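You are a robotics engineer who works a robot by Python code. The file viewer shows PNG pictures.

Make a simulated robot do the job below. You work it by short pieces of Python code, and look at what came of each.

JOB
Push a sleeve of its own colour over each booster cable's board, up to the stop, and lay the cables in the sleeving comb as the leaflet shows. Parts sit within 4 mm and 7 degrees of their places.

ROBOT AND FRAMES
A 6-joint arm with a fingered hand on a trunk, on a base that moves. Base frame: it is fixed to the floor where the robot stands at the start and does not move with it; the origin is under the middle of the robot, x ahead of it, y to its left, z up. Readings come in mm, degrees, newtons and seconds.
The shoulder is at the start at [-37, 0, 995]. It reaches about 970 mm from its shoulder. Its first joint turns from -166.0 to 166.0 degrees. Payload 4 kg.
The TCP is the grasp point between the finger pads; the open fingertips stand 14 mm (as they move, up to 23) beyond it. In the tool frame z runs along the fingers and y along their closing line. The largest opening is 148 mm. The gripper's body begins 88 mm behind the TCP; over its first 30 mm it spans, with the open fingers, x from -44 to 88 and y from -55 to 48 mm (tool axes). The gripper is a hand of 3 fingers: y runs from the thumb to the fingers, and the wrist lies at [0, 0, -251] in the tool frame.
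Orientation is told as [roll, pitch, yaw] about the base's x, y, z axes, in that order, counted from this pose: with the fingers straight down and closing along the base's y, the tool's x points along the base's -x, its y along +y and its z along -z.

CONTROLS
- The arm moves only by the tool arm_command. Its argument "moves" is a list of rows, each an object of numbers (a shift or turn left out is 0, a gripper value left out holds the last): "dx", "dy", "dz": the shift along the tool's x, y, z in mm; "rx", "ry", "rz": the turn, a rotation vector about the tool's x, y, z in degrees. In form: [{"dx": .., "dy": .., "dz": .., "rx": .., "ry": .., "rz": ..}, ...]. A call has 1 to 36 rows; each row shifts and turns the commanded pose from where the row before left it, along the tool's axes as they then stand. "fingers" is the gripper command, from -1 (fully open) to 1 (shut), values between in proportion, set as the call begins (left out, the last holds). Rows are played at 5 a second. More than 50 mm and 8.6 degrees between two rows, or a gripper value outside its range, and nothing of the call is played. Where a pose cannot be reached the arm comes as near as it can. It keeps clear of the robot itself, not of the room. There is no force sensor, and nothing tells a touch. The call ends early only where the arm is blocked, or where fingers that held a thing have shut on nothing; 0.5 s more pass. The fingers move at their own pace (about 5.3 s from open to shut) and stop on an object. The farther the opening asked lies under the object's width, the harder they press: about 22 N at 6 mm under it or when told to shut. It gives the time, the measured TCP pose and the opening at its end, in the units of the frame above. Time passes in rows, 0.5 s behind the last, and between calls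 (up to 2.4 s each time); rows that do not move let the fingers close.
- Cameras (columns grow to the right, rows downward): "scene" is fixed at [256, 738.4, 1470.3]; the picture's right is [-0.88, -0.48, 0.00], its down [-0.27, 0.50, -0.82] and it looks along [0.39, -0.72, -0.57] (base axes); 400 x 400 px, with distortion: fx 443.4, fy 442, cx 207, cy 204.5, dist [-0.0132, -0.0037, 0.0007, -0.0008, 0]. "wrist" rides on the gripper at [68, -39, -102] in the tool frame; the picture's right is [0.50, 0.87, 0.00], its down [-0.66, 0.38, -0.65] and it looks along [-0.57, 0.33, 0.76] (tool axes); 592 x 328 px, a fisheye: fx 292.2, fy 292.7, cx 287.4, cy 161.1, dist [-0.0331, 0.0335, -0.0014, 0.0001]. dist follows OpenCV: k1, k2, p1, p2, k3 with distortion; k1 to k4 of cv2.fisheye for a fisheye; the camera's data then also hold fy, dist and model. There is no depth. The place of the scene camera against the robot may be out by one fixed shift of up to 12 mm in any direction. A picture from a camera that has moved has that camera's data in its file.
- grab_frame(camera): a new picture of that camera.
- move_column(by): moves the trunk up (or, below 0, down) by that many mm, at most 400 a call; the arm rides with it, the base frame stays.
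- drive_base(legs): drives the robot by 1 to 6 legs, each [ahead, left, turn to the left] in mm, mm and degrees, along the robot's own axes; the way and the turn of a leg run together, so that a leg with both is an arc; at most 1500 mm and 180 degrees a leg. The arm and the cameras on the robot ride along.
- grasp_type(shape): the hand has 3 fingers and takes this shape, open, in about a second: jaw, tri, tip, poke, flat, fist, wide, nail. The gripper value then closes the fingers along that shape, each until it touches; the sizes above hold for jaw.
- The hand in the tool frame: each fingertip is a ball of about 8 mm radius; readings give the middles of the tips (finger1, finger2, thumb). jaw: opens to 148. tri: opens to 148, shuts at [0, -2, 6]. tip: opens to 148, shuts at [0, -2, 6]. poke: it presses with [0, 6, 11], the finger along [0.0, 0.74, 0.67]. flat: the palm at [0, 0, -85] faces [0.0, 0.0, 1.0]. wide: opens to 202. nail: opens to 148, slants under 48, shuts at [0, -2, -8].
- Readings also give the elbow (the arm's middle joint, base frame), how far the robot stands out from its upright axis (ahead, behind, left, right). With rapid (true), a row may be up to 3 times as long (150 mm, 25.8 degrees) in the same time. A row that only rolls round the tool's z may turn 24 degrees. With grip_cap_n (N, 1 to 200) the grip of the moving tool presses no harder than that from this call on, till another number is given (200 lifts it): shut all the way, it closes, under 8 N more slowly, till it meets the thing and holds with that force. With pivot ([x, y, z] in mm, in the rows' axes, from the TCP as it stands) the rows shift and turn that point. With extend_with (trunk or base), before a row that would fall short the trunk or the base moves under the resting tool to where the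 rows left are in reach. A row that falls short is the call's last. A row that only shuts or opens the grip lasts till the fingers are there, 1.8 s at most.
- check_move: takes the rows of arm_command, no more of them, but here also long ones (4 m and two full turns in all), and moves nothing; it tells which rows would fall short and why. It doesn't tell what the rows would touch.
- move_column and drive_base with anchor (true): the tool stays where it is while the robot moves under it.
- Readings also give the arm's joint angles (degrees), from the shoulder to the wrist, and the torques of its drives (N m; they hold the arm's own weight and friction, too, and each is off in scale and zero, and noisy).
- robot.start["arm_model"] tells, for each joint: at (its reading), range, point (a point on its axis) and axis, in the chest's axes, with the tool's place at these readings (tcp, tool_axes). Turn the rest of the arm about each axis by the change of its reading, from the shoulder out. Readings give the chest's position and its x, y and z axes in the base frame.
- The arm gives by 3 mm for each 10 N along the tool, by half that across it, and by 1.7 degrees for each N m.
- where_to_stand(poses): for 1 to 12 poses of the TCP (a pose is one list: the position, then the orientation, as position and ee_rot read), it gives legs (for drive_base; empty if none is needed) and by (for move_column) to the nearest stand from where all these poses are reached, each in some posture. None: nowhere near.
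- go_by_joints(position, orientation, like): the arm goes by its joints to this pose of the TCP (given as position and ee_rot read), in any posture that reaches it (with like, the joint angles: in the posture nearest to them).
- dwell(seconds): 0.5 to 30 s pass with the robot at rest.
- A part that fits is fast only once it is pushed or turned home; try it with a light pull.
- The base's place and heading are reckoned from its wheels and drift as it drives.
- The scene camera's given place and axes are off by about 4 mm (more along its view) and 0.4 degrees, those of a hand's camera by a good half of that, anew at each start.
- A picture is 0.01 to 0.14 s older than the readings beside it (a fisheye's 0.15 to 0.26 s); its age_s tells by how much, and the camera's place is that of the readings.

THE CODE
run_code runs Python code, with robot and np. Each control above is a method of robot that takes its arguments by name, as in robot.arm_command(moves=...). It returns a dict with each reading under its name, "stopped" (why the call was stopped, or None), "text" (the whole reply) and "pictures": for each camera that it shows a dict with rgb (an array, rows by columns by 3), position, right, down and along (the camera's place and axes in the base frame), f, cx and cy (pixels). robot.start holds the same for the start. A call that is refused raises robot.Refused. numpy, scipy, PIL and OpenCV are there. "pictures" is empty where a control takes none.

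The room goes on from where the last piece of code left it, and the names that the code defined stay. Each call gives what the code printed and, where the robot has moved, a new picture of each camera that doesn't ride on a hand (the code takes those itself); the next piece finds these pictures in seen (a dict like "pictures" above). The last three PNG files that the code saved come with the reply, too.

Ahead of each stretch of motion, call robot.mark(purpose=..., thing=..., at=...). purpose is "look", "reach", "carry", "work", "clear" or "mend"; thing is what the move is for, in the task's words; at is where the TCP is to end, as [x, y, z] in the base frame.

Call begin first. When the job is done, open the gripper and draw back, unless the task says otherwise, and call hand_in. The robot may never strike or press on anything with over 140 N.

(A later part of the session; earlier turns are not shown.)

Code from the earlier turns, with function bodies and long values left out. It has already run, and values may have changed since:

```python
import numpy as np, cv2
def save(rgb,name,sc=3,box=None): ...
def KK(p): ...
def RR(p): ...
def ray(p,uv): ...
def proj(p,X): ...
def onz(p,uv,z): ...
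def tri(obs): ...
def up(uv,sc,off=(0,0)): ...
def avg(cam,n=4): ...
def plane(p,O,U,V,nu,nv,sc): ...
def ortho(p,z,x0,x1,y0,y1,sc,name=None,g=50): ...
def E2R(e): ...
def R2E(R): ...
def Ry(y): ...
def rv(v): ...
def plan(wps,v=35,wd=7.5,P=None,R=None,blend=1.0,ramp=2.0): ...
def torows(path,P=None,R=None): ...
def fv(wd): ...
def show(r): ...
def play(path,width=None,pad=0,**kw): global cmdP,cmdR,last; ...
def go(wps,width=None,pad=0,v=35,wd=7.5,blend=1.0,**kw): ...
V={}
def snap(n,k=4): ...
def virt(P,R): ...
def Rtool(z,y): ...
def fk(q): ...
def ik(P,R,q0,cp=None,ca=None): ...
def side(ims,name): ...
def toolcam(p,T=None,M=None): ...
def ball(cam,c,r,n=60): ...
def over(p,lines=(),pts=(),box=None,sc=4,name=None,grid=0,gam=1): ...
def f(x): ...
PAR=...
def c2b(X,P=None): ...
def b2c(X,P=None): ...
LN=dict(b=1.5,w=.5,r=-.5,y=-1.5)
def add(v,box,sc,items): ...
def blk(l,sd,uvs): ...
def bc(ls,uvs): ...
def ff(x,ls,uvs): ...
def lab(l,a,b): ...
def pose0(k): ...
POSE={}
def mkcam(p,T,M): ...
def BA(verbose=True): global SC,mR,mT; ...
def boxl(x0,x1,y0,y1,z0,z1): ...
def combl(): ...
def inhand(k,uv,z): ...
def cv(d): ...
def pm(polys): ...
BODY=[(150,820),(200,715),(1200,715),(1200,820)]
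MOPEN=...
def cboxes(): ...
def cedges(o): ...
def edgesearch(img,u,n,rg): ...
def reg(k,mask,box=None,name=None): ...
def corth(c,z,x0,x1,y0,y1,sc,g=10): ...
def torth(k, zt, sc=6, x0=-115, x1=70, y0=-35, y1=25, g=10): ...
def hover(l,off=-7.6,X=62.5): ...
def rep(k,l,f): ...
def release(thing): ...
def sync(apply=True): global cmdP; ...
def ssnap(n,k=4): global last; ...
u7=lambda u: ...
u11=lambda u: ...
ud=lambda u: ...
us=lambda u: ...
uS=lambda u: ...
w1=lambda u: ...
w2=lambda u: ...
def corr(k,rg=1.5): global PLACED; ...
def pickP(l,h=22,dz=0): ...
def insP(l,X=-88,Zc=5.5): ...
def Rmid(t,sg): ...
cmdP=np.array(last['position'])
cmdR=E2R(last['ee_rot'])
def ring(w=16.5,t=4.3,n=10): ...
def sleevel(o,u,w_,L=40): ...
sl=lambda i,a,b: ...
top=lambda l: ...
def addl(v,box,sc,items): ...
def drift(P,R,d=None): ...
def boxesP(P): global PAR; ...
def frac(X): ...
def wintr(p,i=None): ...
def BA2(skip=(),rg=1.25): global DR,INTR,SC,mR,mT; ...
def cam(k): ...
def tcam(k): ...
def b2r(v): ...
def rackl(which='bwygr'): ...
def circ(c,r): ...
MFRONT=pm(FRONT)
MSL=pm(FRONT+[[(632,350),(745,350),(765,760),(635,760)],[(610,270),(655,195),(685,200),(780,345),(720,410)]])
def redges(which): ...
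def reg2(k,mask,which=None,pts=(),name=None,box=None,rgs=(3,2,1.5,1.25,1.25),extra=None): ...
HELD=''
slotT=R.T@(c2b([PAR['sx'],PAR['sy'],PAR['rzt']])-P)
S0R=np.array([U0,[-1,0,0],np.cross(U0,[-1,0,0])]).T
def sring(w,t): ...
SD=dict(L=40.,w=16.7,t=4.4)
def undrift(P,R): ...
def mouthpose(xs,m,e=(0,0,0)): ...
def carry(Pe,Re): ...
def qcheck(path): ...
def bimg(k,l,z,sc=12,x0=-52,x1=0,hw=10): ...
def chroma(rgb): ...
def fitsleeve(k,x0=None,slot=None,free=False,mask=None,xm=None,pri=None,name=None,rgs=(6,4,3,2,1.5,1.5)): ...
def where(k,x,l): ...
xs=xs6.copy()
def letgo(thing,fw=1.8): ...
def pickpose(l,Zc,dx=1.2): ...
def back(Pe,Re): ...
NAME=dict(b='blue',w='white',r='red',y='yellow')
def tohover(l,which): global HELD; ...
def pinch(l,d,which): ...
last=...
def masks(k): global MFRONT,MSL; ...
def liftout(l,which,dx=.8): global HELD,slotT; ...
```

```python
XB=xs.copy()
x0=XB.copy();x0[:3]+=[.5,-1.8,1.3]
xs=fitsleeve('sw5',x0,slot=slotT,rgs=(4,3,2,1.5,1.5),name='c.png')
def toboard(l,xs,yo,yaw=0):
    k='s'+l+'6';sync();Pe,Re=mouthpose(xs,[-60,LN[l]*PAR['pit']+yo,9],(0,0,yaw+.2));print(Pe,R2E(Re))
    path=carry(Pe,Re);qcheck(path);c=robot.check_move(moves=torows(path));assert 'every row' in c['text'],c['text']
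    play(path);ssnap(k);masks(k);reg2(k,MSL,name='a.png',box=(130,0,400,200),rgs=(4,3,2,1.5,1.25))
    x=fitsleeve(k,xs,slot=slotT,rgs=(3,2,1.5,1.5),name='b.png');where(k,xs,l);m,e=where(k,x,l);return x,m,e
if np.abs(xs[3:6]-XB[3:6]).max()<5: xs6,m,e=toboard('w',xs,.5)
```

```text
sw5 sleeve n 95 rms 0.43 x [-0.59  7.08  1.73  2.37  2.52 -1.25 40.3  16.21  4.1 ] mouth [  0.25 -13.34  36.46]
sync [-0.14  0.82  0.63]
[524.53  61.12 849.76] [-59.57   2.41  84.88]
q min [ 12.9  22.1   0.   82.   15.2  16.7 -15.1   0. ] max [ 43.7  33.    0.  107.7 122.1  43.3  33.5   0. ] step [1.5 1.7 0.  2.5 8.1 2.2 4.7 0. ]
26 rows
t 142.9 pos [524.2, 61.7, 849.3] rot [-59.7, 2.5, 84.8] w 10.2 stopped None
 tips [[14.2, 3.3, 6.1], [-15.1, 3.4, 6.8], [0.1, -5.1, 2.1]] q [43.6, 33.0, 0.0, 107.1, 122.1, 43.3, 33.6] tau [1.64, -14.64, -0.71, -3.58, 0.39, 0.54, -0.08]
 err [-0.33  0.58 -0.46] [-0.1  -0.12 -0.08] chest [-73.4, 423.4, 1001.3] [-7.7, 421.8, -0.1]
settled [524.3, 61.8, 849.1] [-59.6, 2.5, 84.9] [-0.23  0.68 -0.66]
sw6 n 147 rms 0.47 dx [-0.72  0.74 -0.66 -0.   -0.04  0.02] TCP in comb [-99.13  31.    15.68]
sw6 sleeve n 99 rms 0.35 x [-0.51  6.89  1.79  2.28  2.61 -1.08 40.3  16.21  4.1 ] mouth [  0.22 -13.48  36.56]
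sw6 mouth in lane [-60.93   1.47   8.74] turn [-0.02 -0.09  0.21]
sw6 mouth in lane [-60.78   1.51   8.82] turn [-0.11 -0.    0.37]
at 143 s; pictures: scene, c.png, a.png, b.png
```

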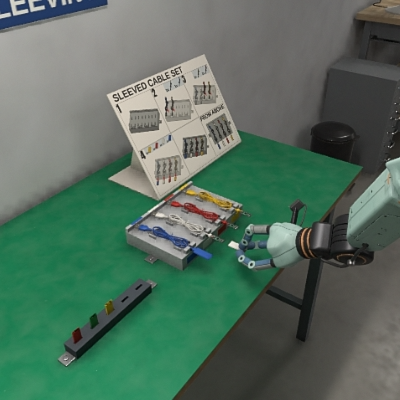

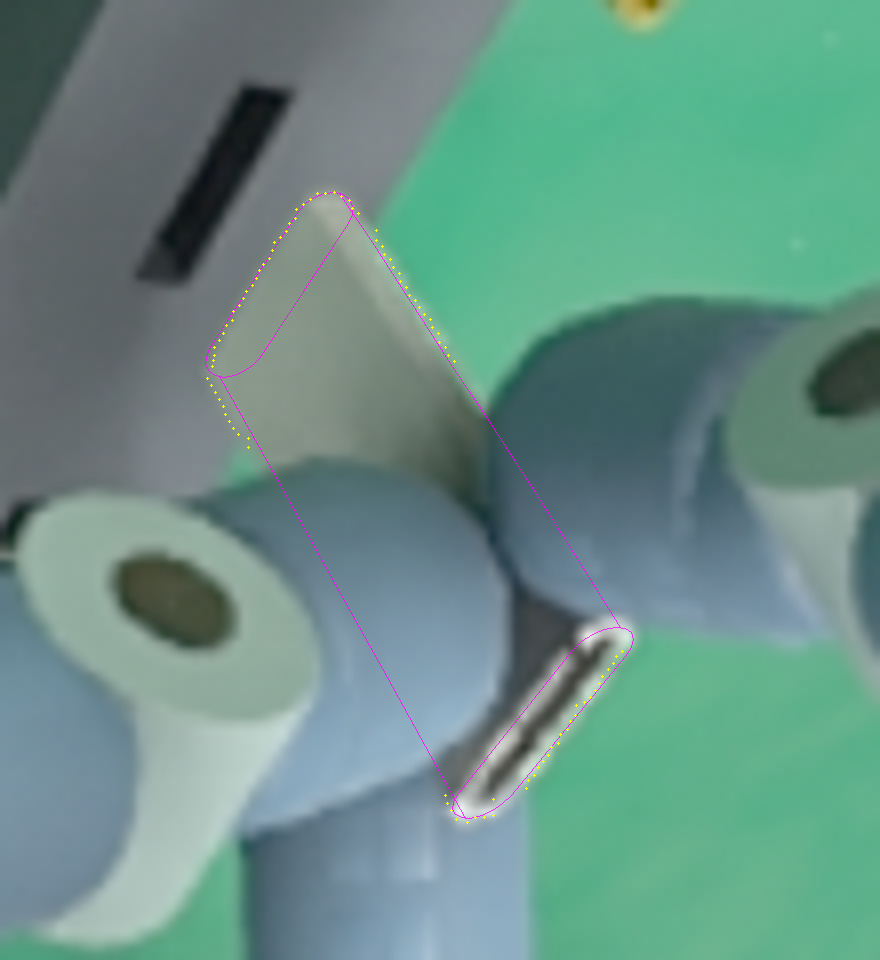

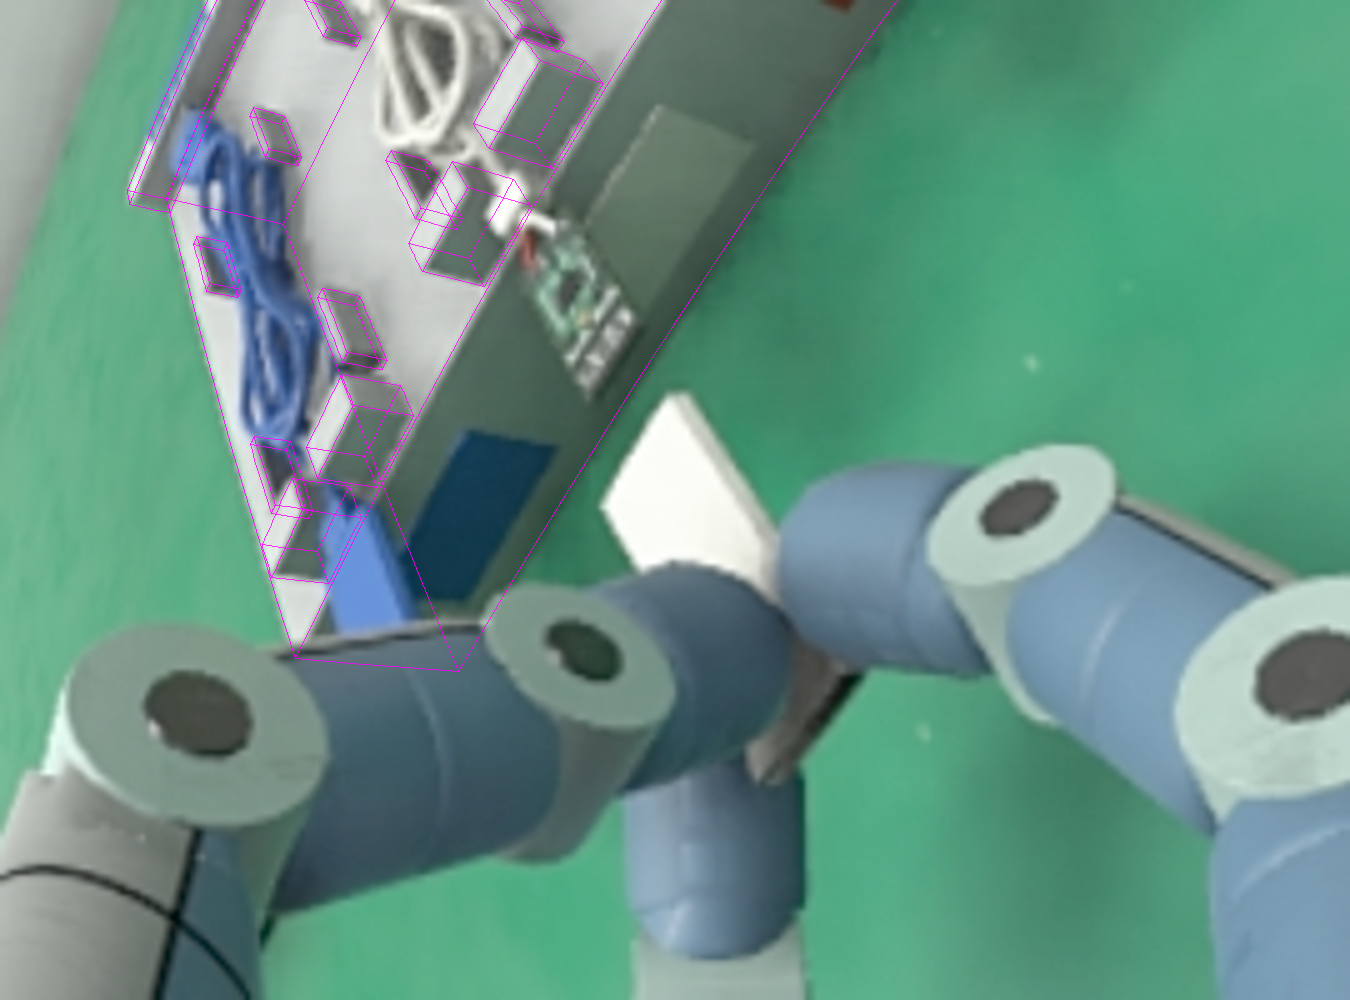

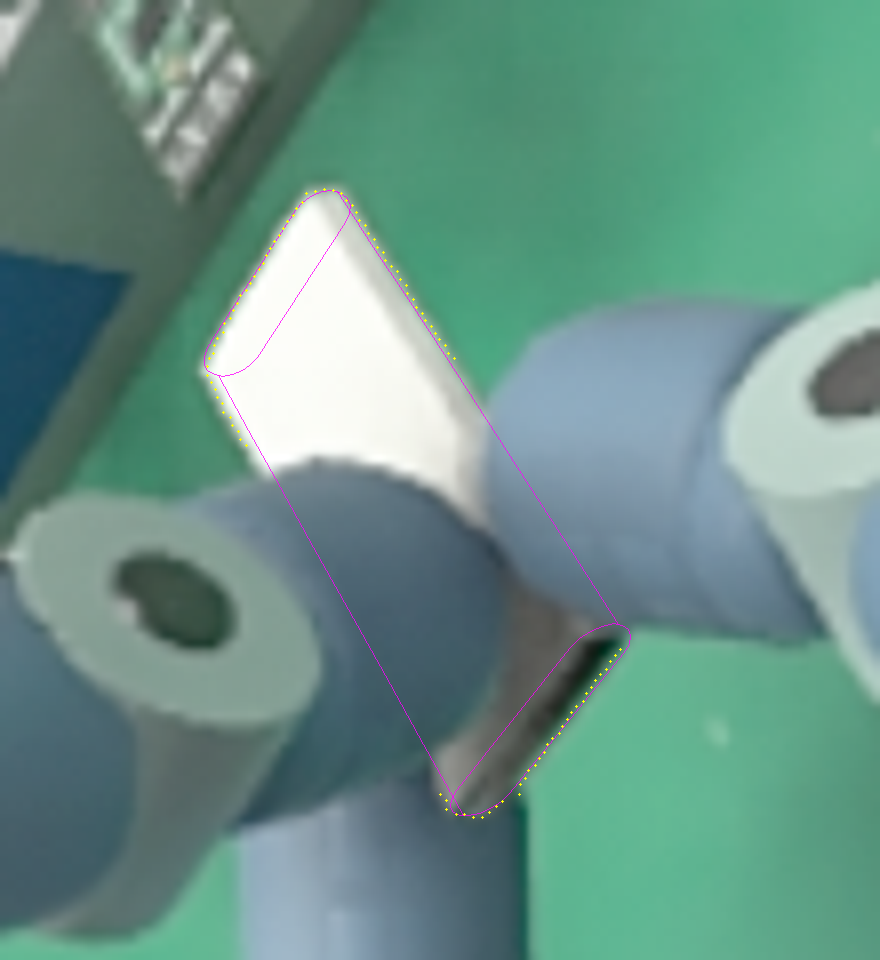

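```python
def ring(w=16.5,t=4.3,n=10,rc=1.5):
    th=np.linspace(0,np.pi/2,n//2+1);q=np.c_[w/2-rc+rc*np.cos(th),t/2-rc+rc*np.sin(th)];a=np.r_[q[::-1]*[1,-1],q];return np.r_[a,-a,a[:1]]
xa=fitsleeve('sw6',xs6,slot=slotT,free=True,rgs=(2,1.5,1.5));ma,ea=where('sw6',xa,'w')
def closein(l,x,m,tgt):
    k='s'+l+'7';d=np.array(tgt)-m;P0=cmdP.copy()
    go([(P0+b2r([d[0]*.4,d[1],d[2]]),cmdR),(P0+b2r(d),cmdR)],v=4,blend=.5)
    ssnap(k);reg2(k,MSL);x7=fitsleeve(k,x,pri=(x,[.3,.5,.5,1,3,1]),rgs=(2,1.5),name='b.png',free=True);where(k,x,l);m,e=where(k,x7,l);return x7,m
x7,m=closein('w',xa,(m+ma)/2,[-47,.7,5.8])
side([bimg(k,'w',6,x0=-60) for k in('y6','sb14','sw6','sw7')],'c.png')
```

```text
sw6 sleeve n 100 rms 0.22 x [-0.65  7.01  2.22  0.29  3.34 -0.1  40.88 16.59  4.22] mouth [ -0.59 -13.22  37.74]
sw6 mouth in lane [-59.91   2.3    7.96] turn [-2.13  0.72  1.29]
5 rows
t 144.6 pos [537.4, 59.1, 847.9] rot [-59.5, 2.5, 84.9] w 10.2 stopped None
 tips [[14.2, 3.3, 6.1], [-15.1, 3.4, 6.8], [0.1, -5.1, 2.1]] q [42.8, 34.2, 0.0, 104.8, 122.0, 42.2, 34.5] tau [1.74, -14.81, -0.58, -3.63, 0.38, 0.44, -0.1]
 err [-0.25  0.69  0.71] [-0.08  0.08  0.01] chest [-73.4, 423.2, 1001.3] [-7.7, 421.8, -0.1]
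settled [537.4, 59.2, 847.8] [-59.7, 2.6, 85.0] [-0.25  0.79  0.61]
sw7 n 138 rms 0.52 dx [-1.32  0.28 -0.83 -0.   -0.02  0.01] TCP in comb [-87.12  29.74  13.27]
sw7 sleeve n 100 rms 0.2 x [-0.59  6.96  2.13  0.33  2.81 -0.39 40.51 16.54  4.26] mouth [ -0.32 -13.41  37.15]
sw7 mouth in lane [-47.9    1.07   5.58] turn [-2.21  0.68  1.36]
sw7 mouth in lane [-48.31   0.81   6.04] turn [-2.16  0.15  1.07]
at 145 s; pictures: scene, b.png, c.png
```

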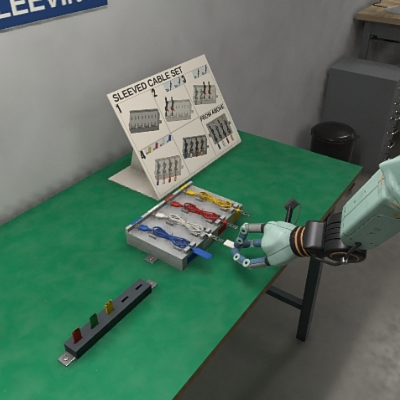

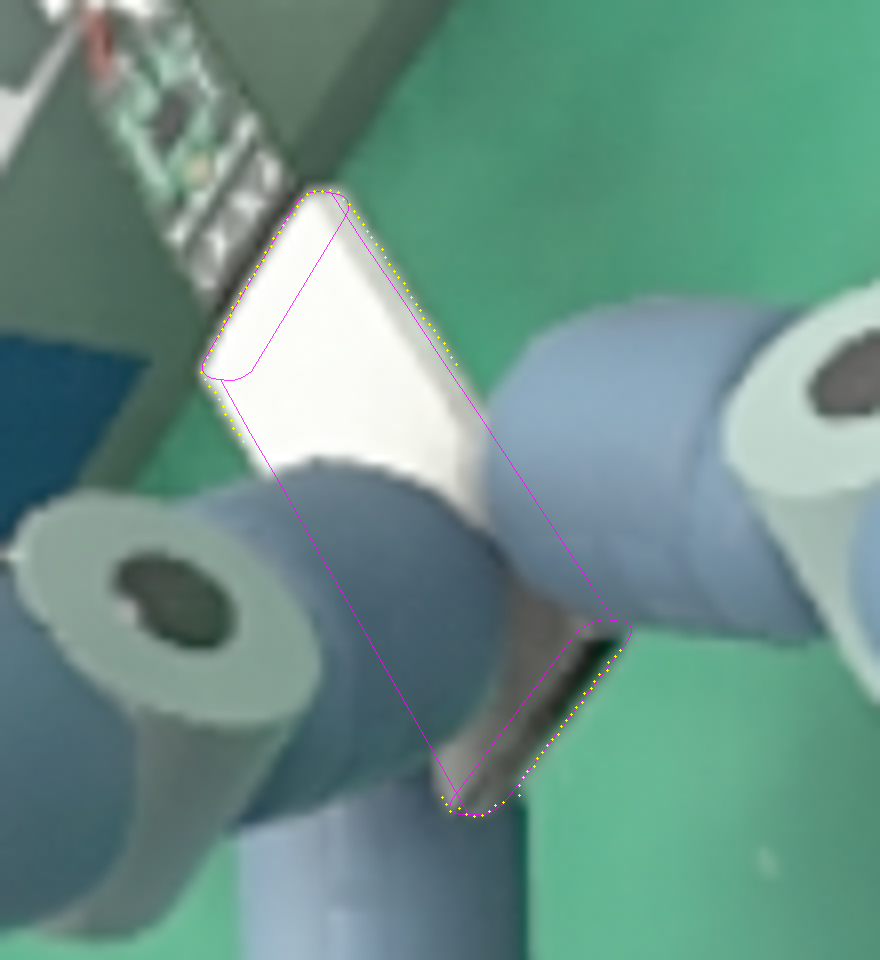

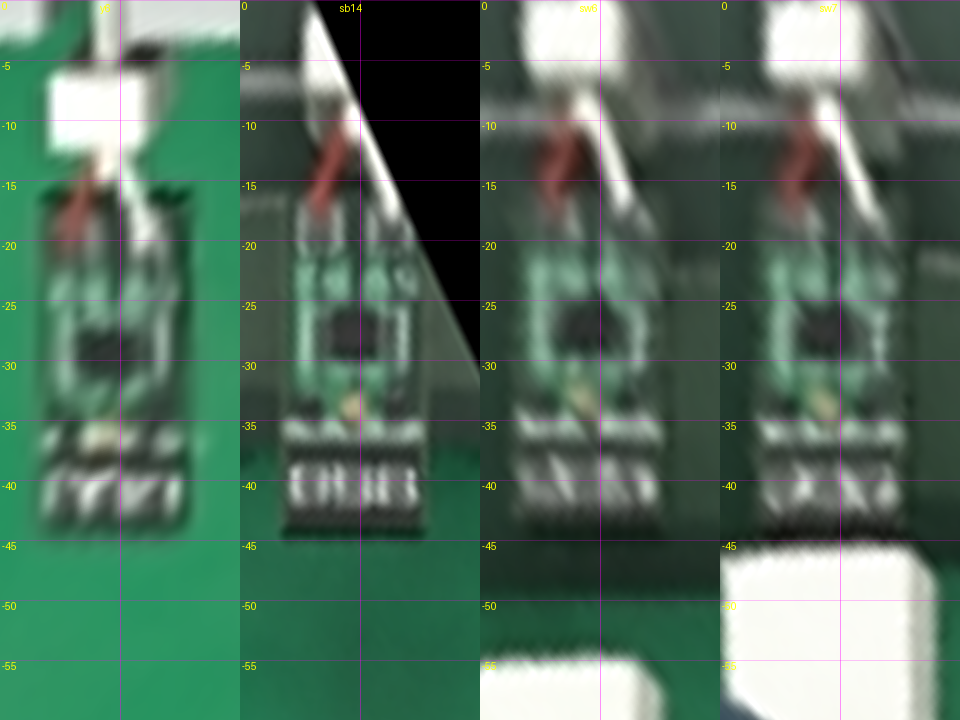

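```python
SD.update(L=40.4,w=16.4,t=4.2)
def enter(l,x,dy=0,dz=0,L=10):
    k='s'+l+'8';robot.mark(purpose='work',thing=NAME[l]+' sleeve',at=(cmdP+b2r([39,0,0])).round().tolist());P0=cmdP.copy()
    play([(P0+b2r([s*L,dy*min(1,s*4),dz*min(1,s*4)]),cmdR) for s in(.15,.35,.55,.8,1)])
    ssnap(k);reg2(k,MSL);x8=fitsleeve(k,x,pri=(x,[.3,.5,.5,1,3,1]),rgs=(3,2,1.5),name='b.png');m,e=where(k,x8,l)
    side([bimg(q,l,6,x0=-60) for q in('s'+l+'7',k)],'c.png');return x8,m,e
x8,m,e=enter('w',x7,0,-.1)
save(avg('scene',12)['rgb'],'s.png',14,(195,210,265,270))
```

```text
5 rows
t 146.3 pos [547.3, 56.5, 846.9] rot [-59.7, 2.6, 85.0] w 10.2 stopped None
 tips [[14.2, 3.3, 6.1], [-15.1, 3.4, 6.8], [0.1, -5.1, 2.1]] q [42.1, 35.1, 0.0, 102.8, 121.8, 41.2, 35.6] tau [1.86, -15.45, -0.85, -3.61, 0.4, 0.49, -0.1]
 err [-0.29 -0.78 -0.2 ] [-0.2  -0.12  0.12] chest [-73.3, 423.3, 1001.3] [-7.7, 421.8, -0.1]
settled [547.1, 56.7, 846.8] [-59.7, 2.6, 85.0] [-0.49 -0.58 -0.3 ]
sw8 n 135 rms 0.5 dx [-0.27  0.56 -0.   -0.   -0.05  0.01] TCP in comb [-76.06  29.58  12.33]
sw8 sleeve n 101 rms 0.29 x [-0.52  6.93  1.96  0.62  2.52 -0.68 40.4  16.4   4.2 ] mouth [ -0.05 -13.56  36.77]
sw8 mouth in lane [-37.48   0.41   5.44] turn [-1.86 -0.15  0.82]
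at 147 s; pictures: scene, b.png, c.png, s.png
```

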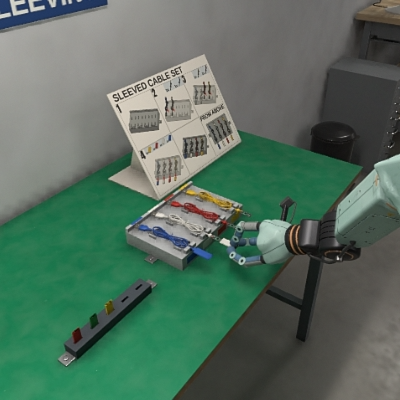

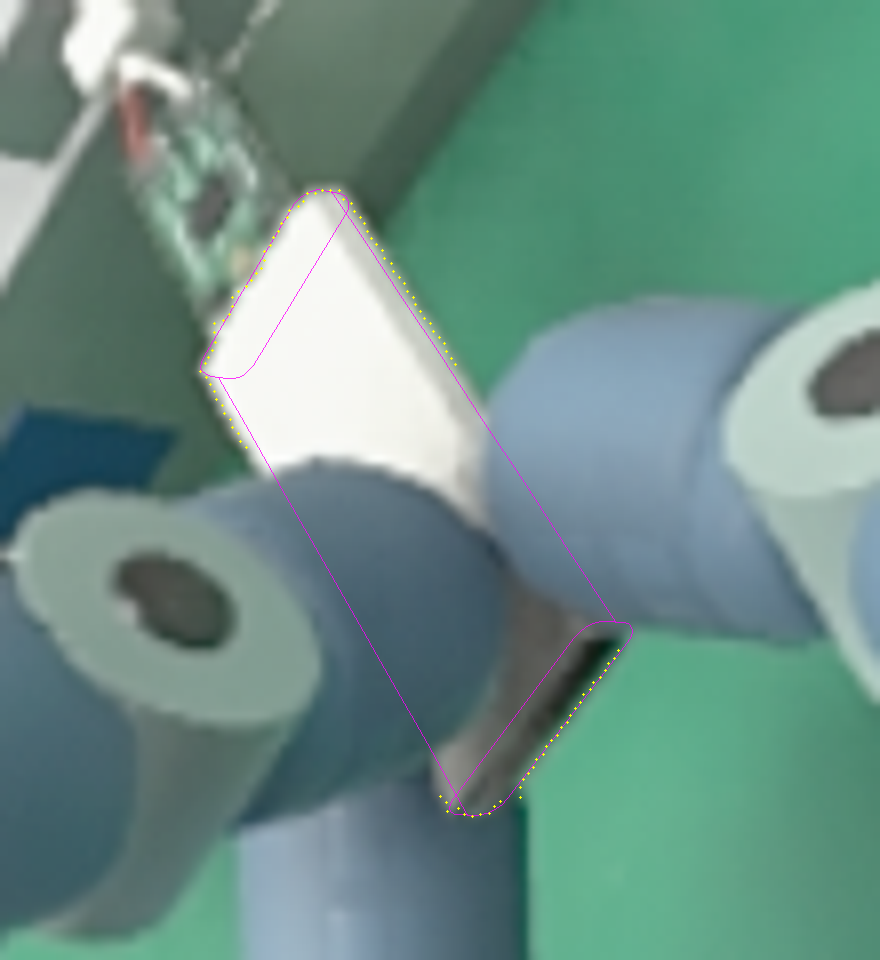

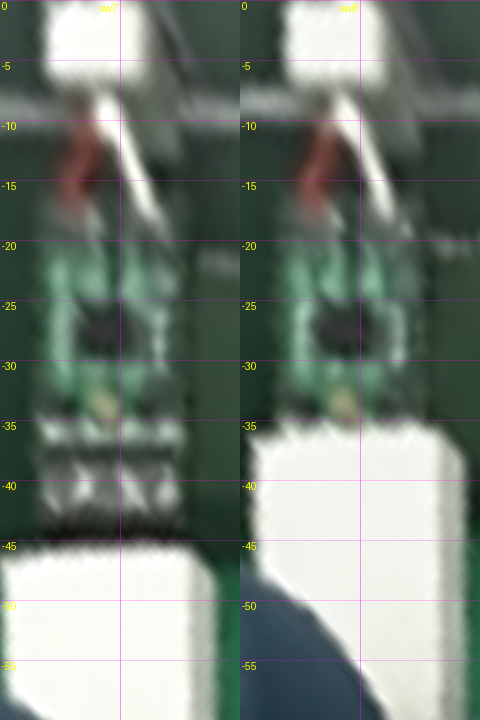

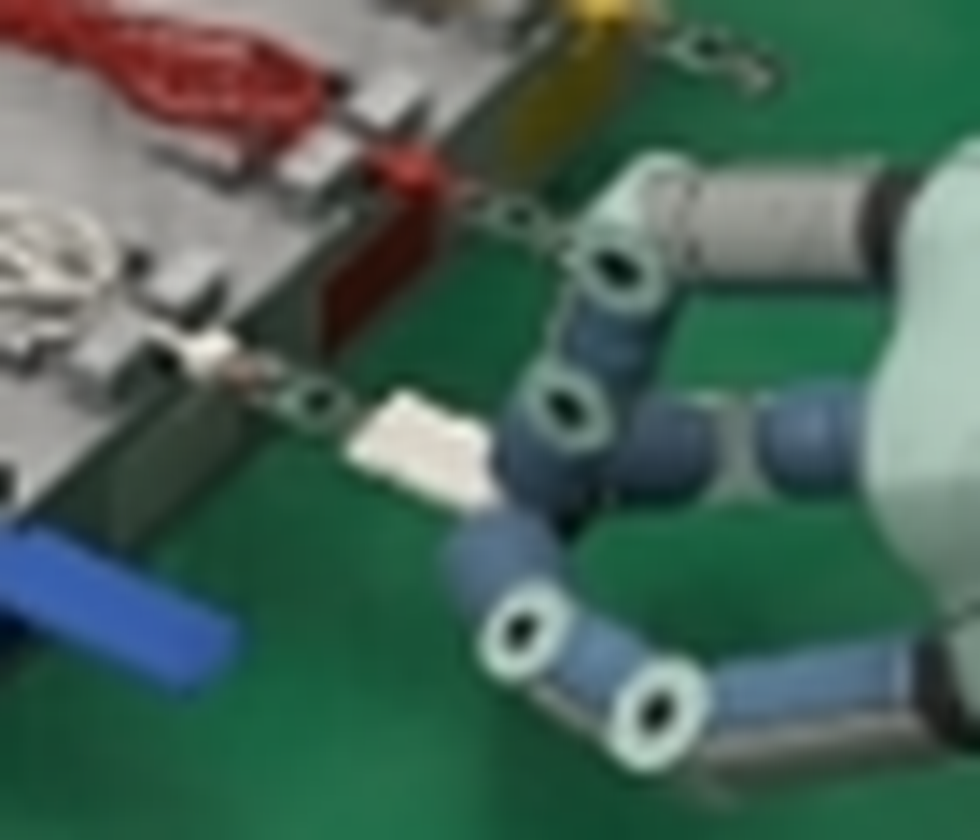

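```python
def home(l,x,m,e,yt=.3,press=3.6):
    k='s'+l+'9';P0=cmdP.copy();Rr=cmdR.copy();L=-8.6-m[0];M=S0R@rv(x[3:6]);piv=x[:3]+30*M[:,0];path=[]
    for s in [1.5,4,8,12,16,20,L-5,L-2.5,L-.5,L+press/3,L+2*press/3,L+press]:
        f=min(1,s/8);R=rv(b2r([-e[0]*.85*f,0,-e[2]*.8*f]))@Rr;path.append((P0+Rr@piv+b2r([s,(yt-m[1])*min(1,s/L),(5.8-m[2])*min(1,s/3)])-R@piv,R))
    play(path);ssnap(k);reg2(k,MSL);print(last['fingertips'],last['joint torques'])
    x9=fitsleeve(k,x,pri=(x,[.3,1,1,1,3,1]),rgs=(3,2,1.5),name='b.png');m,e=where(k,x9,l)
    side([bimg(q,l,8,x0=-55,x1=20,hw=13) for q in('s'+l+'8',k)]+[bimg('sb11','b',8,x0=-55,x1=20,hw=13)],'c.png');return x9,m
x9,m=home('w',x8,m,e)
```

```text
12 rows
t 149.5 pos [577.9, 53.1, 849.1] rot [-59.6, 0.9, 84.0] w 9.8 stopped None
 tips [[14.2, 3.3, 6.1], [-14.3, 4.3, 5.7], [0.6, -4.2, 2.3]] q [40.1, 37.1, 0.0, 97.1, 120.2, 38.1, 41.2] tau [0.58, -16.7, -0.66, -4.84, 0.48, 0.7, -0.03]
 err [-1.95 -0.52  1.62] [-0.07  0.   -0.23] chest [-73.8, 423.3, 1001.3] [-7.8, 421.8, -0.1]
settled [577.8, 53.2, 849.2] [-59.6, 0.9, 84.0] [-2.05 -0.42  1.72]
sw9 n 131 rms 0.52 dx [-1.13  1.42 -0.4   0.   -0.05  0.02] TCP in comb [-46.11  30.04  14.27]
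[[14.2, 3.3, 6.1], [-14.3, 4.3, 5.7], [0.6, -4.2, 2.3]] [0.47, -16.87, -0.55, -4.96, 0.55, 0.73, -0.07]
sw9 sleeve n 87 rms 0.24 x [-0.49  7.95  1.22  0.74  3.45 -0.17 40.4  16.4   4.2 ] mouth [ -0.38 -11.98  36.37]
sw9 mouth in lane [-8.69  0.71  6.16] turn [-0.14  0.9   0.35]
at 150 s; pictures: scene, b.png, c.png
```

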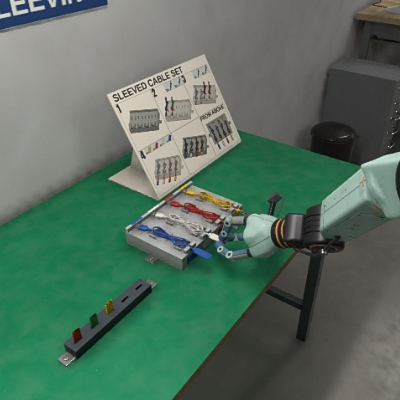

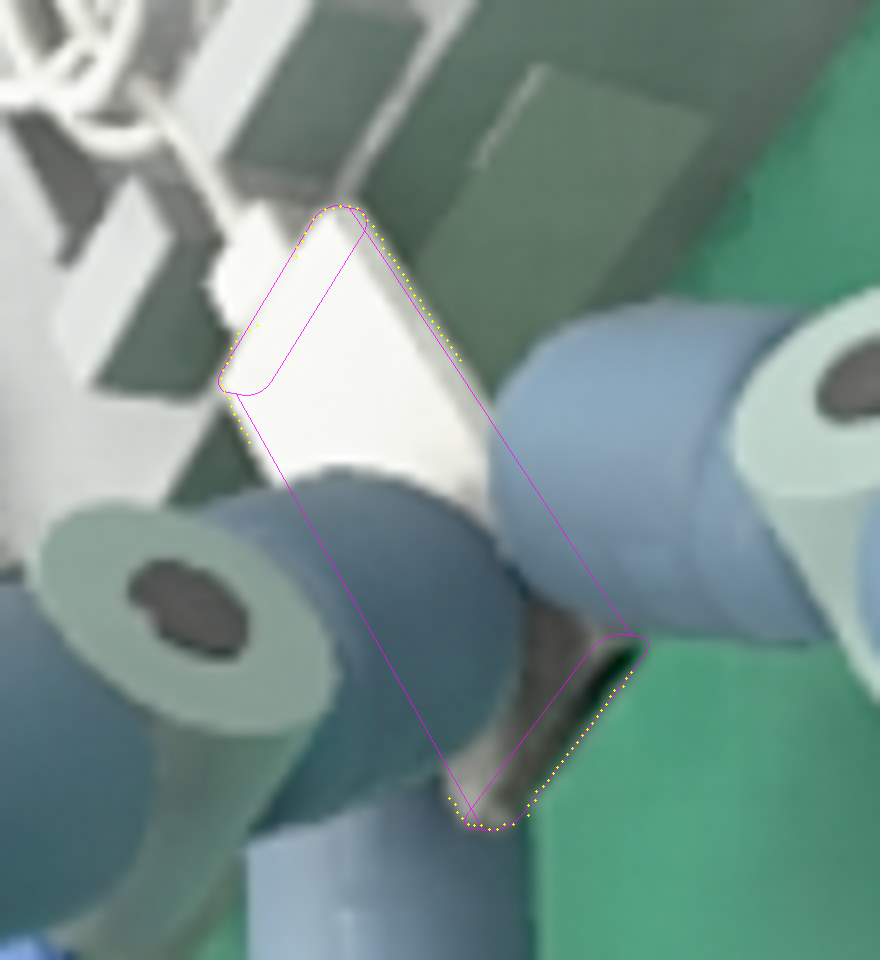

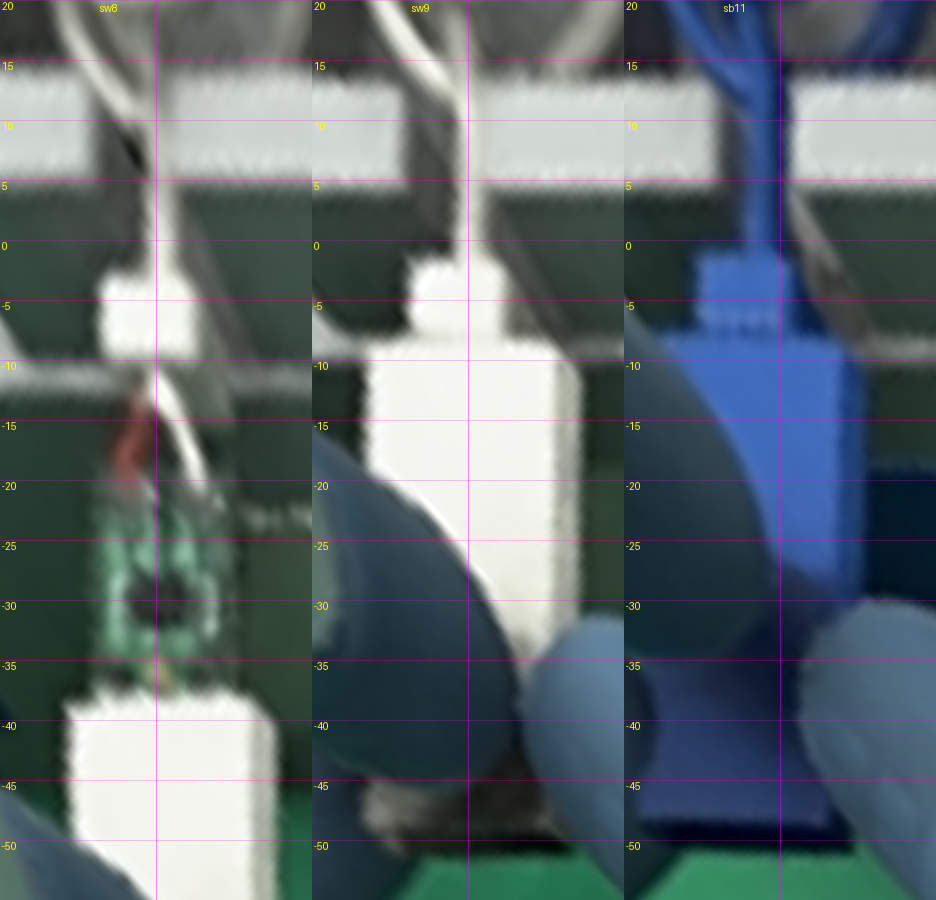

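```python
def tug(l,x,m,L=5.4):
    k='s'+l+'10';P0=cmdP.copy()
    play([(P0+b2r([-s*L,-m[1]*.5*s,0]),cmdR) for s in(.3,.6,.85,1)])
    ssnap(k);reg2(k,MSL);x_=fitsleeve(k,x,pri=(x,[.3,1,1,1,3,1]),rgs=(3,2,1.5));m,e=where(k,x_,l)
    side([bimg(q,l,8,x0=-55,x1=20,hw=13) for q in('s'+l+'9',k)],'c.png');return m
m=tug('w',x9,m)
```

```text
4 rows
t 150.9 pos [573.1, 54.2, 848.5] rot [-59.6, 0.9, 84.0] w 9.2 stopped None
 tips [[14.2, 3.3, 6.1], [-14.3, 4.3, 5.7], [0.6, -4.2, 2.3]] q [40.4, 36.9, 0.0, 97.8, 120.4, 38.6, 40.7] tau [2.43, -16.57, -0.59, -3.76, 0.32, 0.51, -0.04]
 err [-1.35  0.32  1.02] [-0.07  0.   -0.23] chest [-73.4, 423.2, 1001.3] [-7.7, 421.8, -0.1]
settled [572.9, 54.1, 848.7] [-59.6, 0.9, 84.0] [-1.55  0.22  1.22]
sw10 n 121 rms 0.44 dx [-0.52  0.93 -0.08  0.   -0.04  0.01] TCP in comb [-49.86  29.62  14.49]
sw10 sleeve n 87 rms 0.29 x [-0.35  7.27  1.85  0.32  3.89  0.05 40.4  16.4   4.2 ] mouth [ -0.39 -12.39  37.14]
sw10 mouth in lane [-11.56   0.35   6.38] turn [-0.56  1.29  0.61]
at 151 s; pictures: scene, c.png
```

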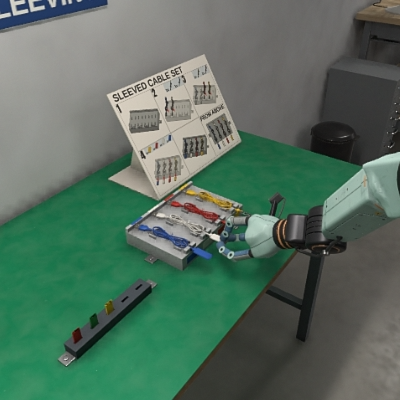

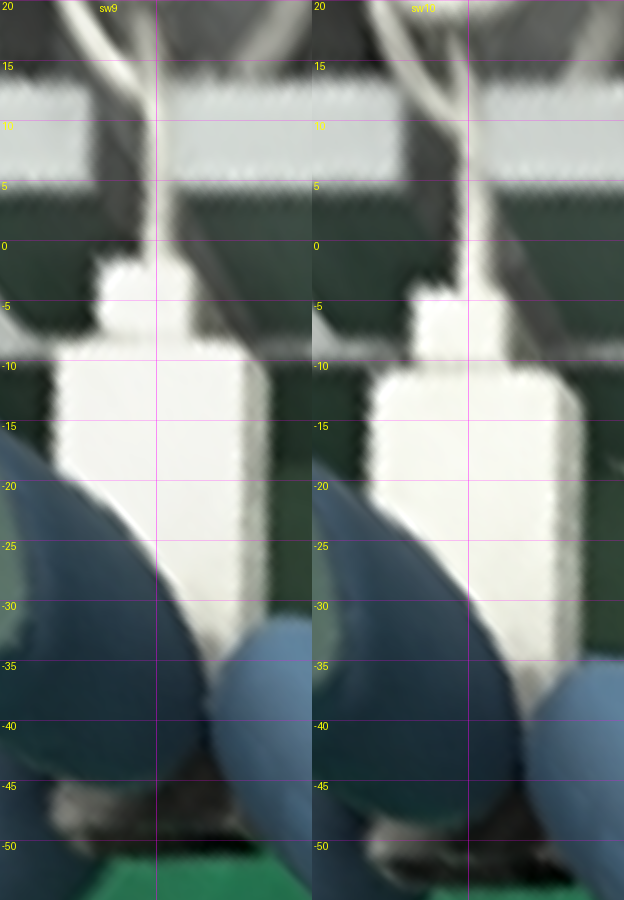

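```python
def letgo(thing,fw=1.8,width=28):
    P0=cmdP.copy();robot.mark(purpose='clear',thing=thing,at=(P0+b2r([-22,0,24])).round().tolist())
    play([(P0+b2r(d),cmdR) for d in([fw*.6,0,1.3],[fw,0,2.1],[fw,0,2.3],[fw,0,2.5],[fw,0,2.7],[fw-1,0,3.5],[-3,0,6],[-9,0,11],[-16,0,18],[-22,0,24])],width=width)
def after(l):
    k='s'+l+'11';p=ssnap(k);reg2(k,MOPEN|MSL);save(p['rgb'],'w.png',2.5)
    side([bimg(q,l,8,x0=-58,x1=20,hw=13) for q in('s'+l+'10',k)]+[bimg('sb14','b',8,x0=-58,x1=20,hw=13)],'c.png')
letgo('white sleeve',2.2);after('w')
side([bimg(k,'r',6) for k in('r6','sw11')]+[bimg('sb14','w',6),bimg('w6','w',6)],'b.png')
```

```text
10 rows
t 153.9 pos [552.6, 57.6, 871.7] rot [-59.6, 0.9, 84.0] w 28.1 stopped None
 tips [[18.8, 10.7, 5.7], [-20.3, 11.2, 6.3], [0.6, -21.4, 5.9]] q [42.1, 32.6, 0.0, 102.0, 118.4, 39.6, 41.7] tau [1.82, -15.05, -0.91, -4.13, 0.29, 0.43, -0.01]
 err [0.04 1.22 0.25] [-0.07  0.   -0.23] chest [-73.3, 423.2, 1001.3] [-7.7, 421.8, -0.1]
settled [552.7, 57.5, 871.7] [-59.6, 0.9, 84.0] [0.14 1.12 0.25]
sw11 n 119 rms 0.5 dx [-0.19  0.28  0.06  0.   -0.05  0.01] TCP in comb [-70.79  30.01  37.42]
at 154 s; pictures: scene, w.png, c.png, b.png
```

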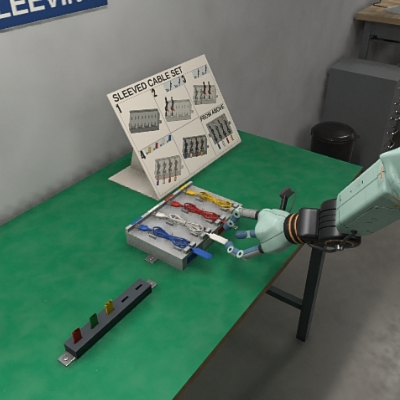

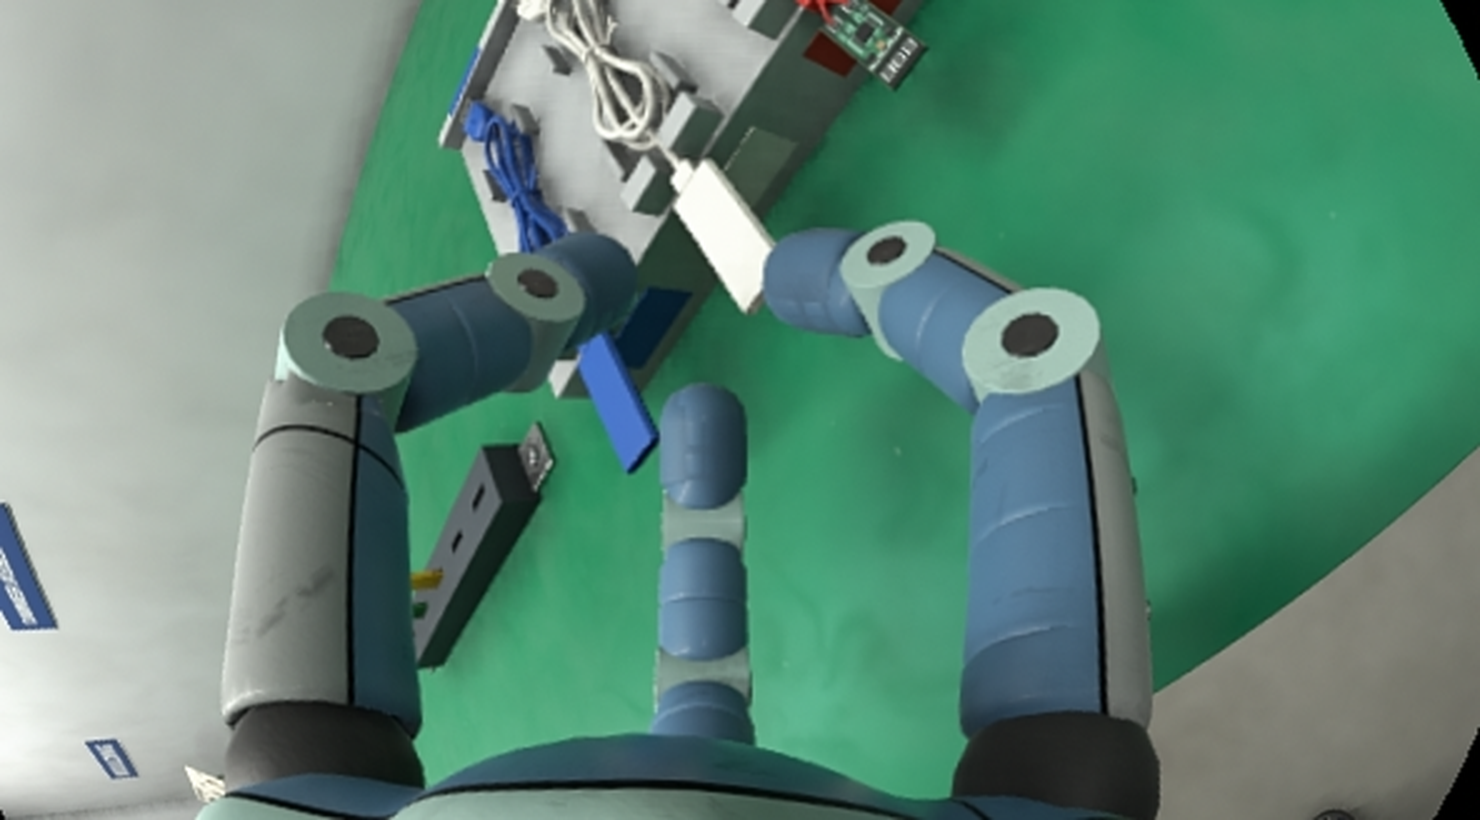

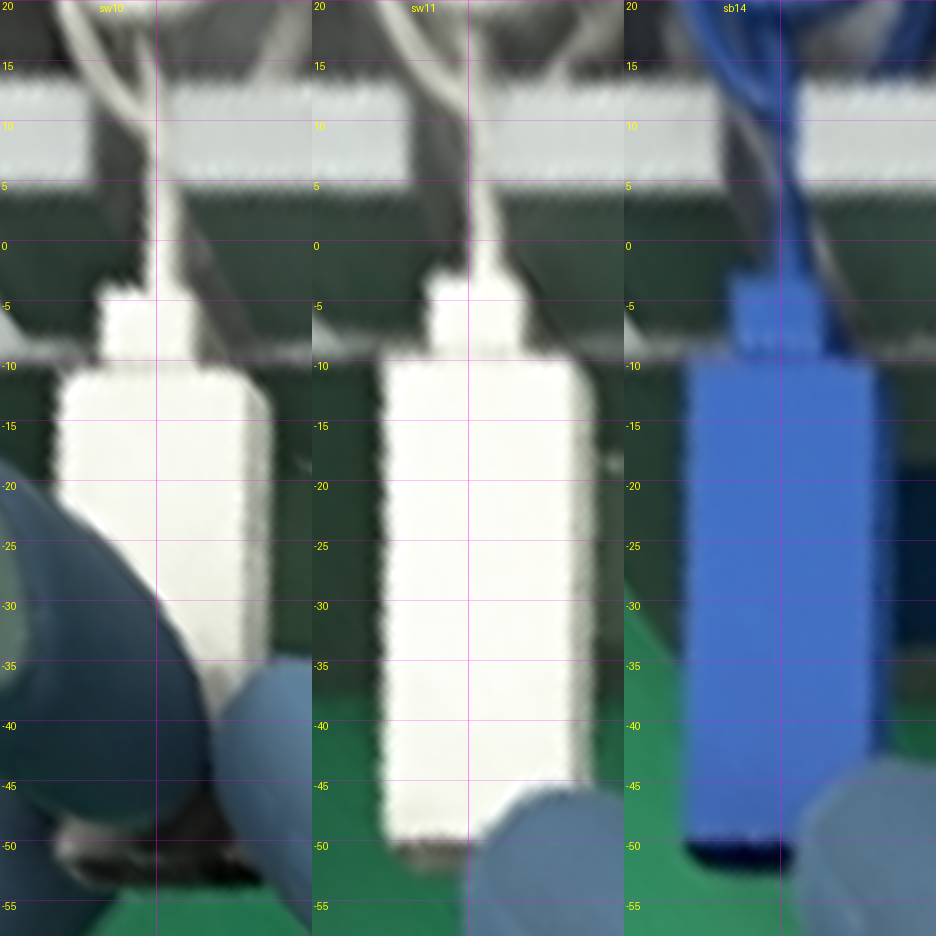

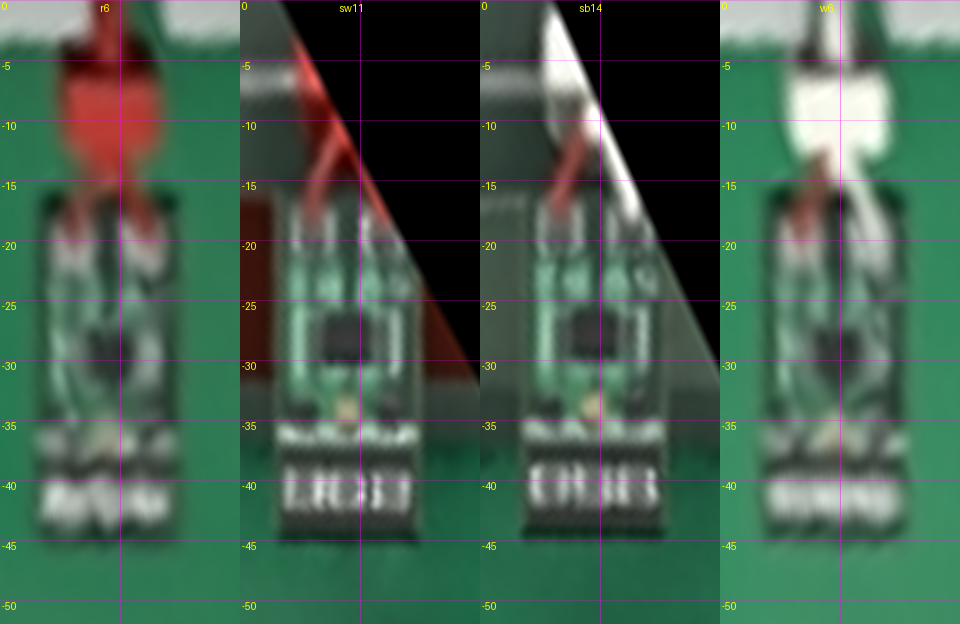

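```python
PAR['txr']=30.55;PAR['tyr']=388.6
d=tohover('r','ygr')
over(cam('sr1'),box=(215,20,350,160),sc=8,name='b.png',grid=10,gam=.7)
```

```text
sync [-0.29  0.88  0.72]
q min [ 0.2 21.5  0.  81.3 -8.4 10.7 -8.1  0. ] max [ 41.8  32.5   0.  104.8 117.2  39.1  39.8   0. ] step [ 2.   1.5  0.   2.  12.2  2.6  5.6  0. ]
28 rows
t 160.3 pos [683.4, 404.4, 860.1] rot [33.0, 0.2, -96.5] w 24.5 stopped None
 tips [[17.1, 10.3, 6.1], [-18.3, 10.1, 5.6], [0.0, -21.1, 6.6]] q [0.1, 32.6, 0.0, 81.0, -8.4, 22.2, 13.1] tau [-0.12, -17.19, -0.63, -4.62, 0.08, -0.49, -0.07]
 err [0.21 0.49 0.33] [ 0.21  0.04 -0.24] chest [-73.4, 423.3, 1001.3] [-7.7, 421.8, -0.1]
settled [683.3, 404.3, 860.3] [33.0, 0.3, -96.5] [0.11 0.39 0.53]
sr1 n 118 rms 0.4 dx [-0.26 -0.39  0.67 -0.06 -0.01 -0.03] TCP in comb [ 20.05 388.88  27.2 ]
to go [  0.55  -0.28 -18.29]
at 161 s; pictures: scene, a.png, b.png
```

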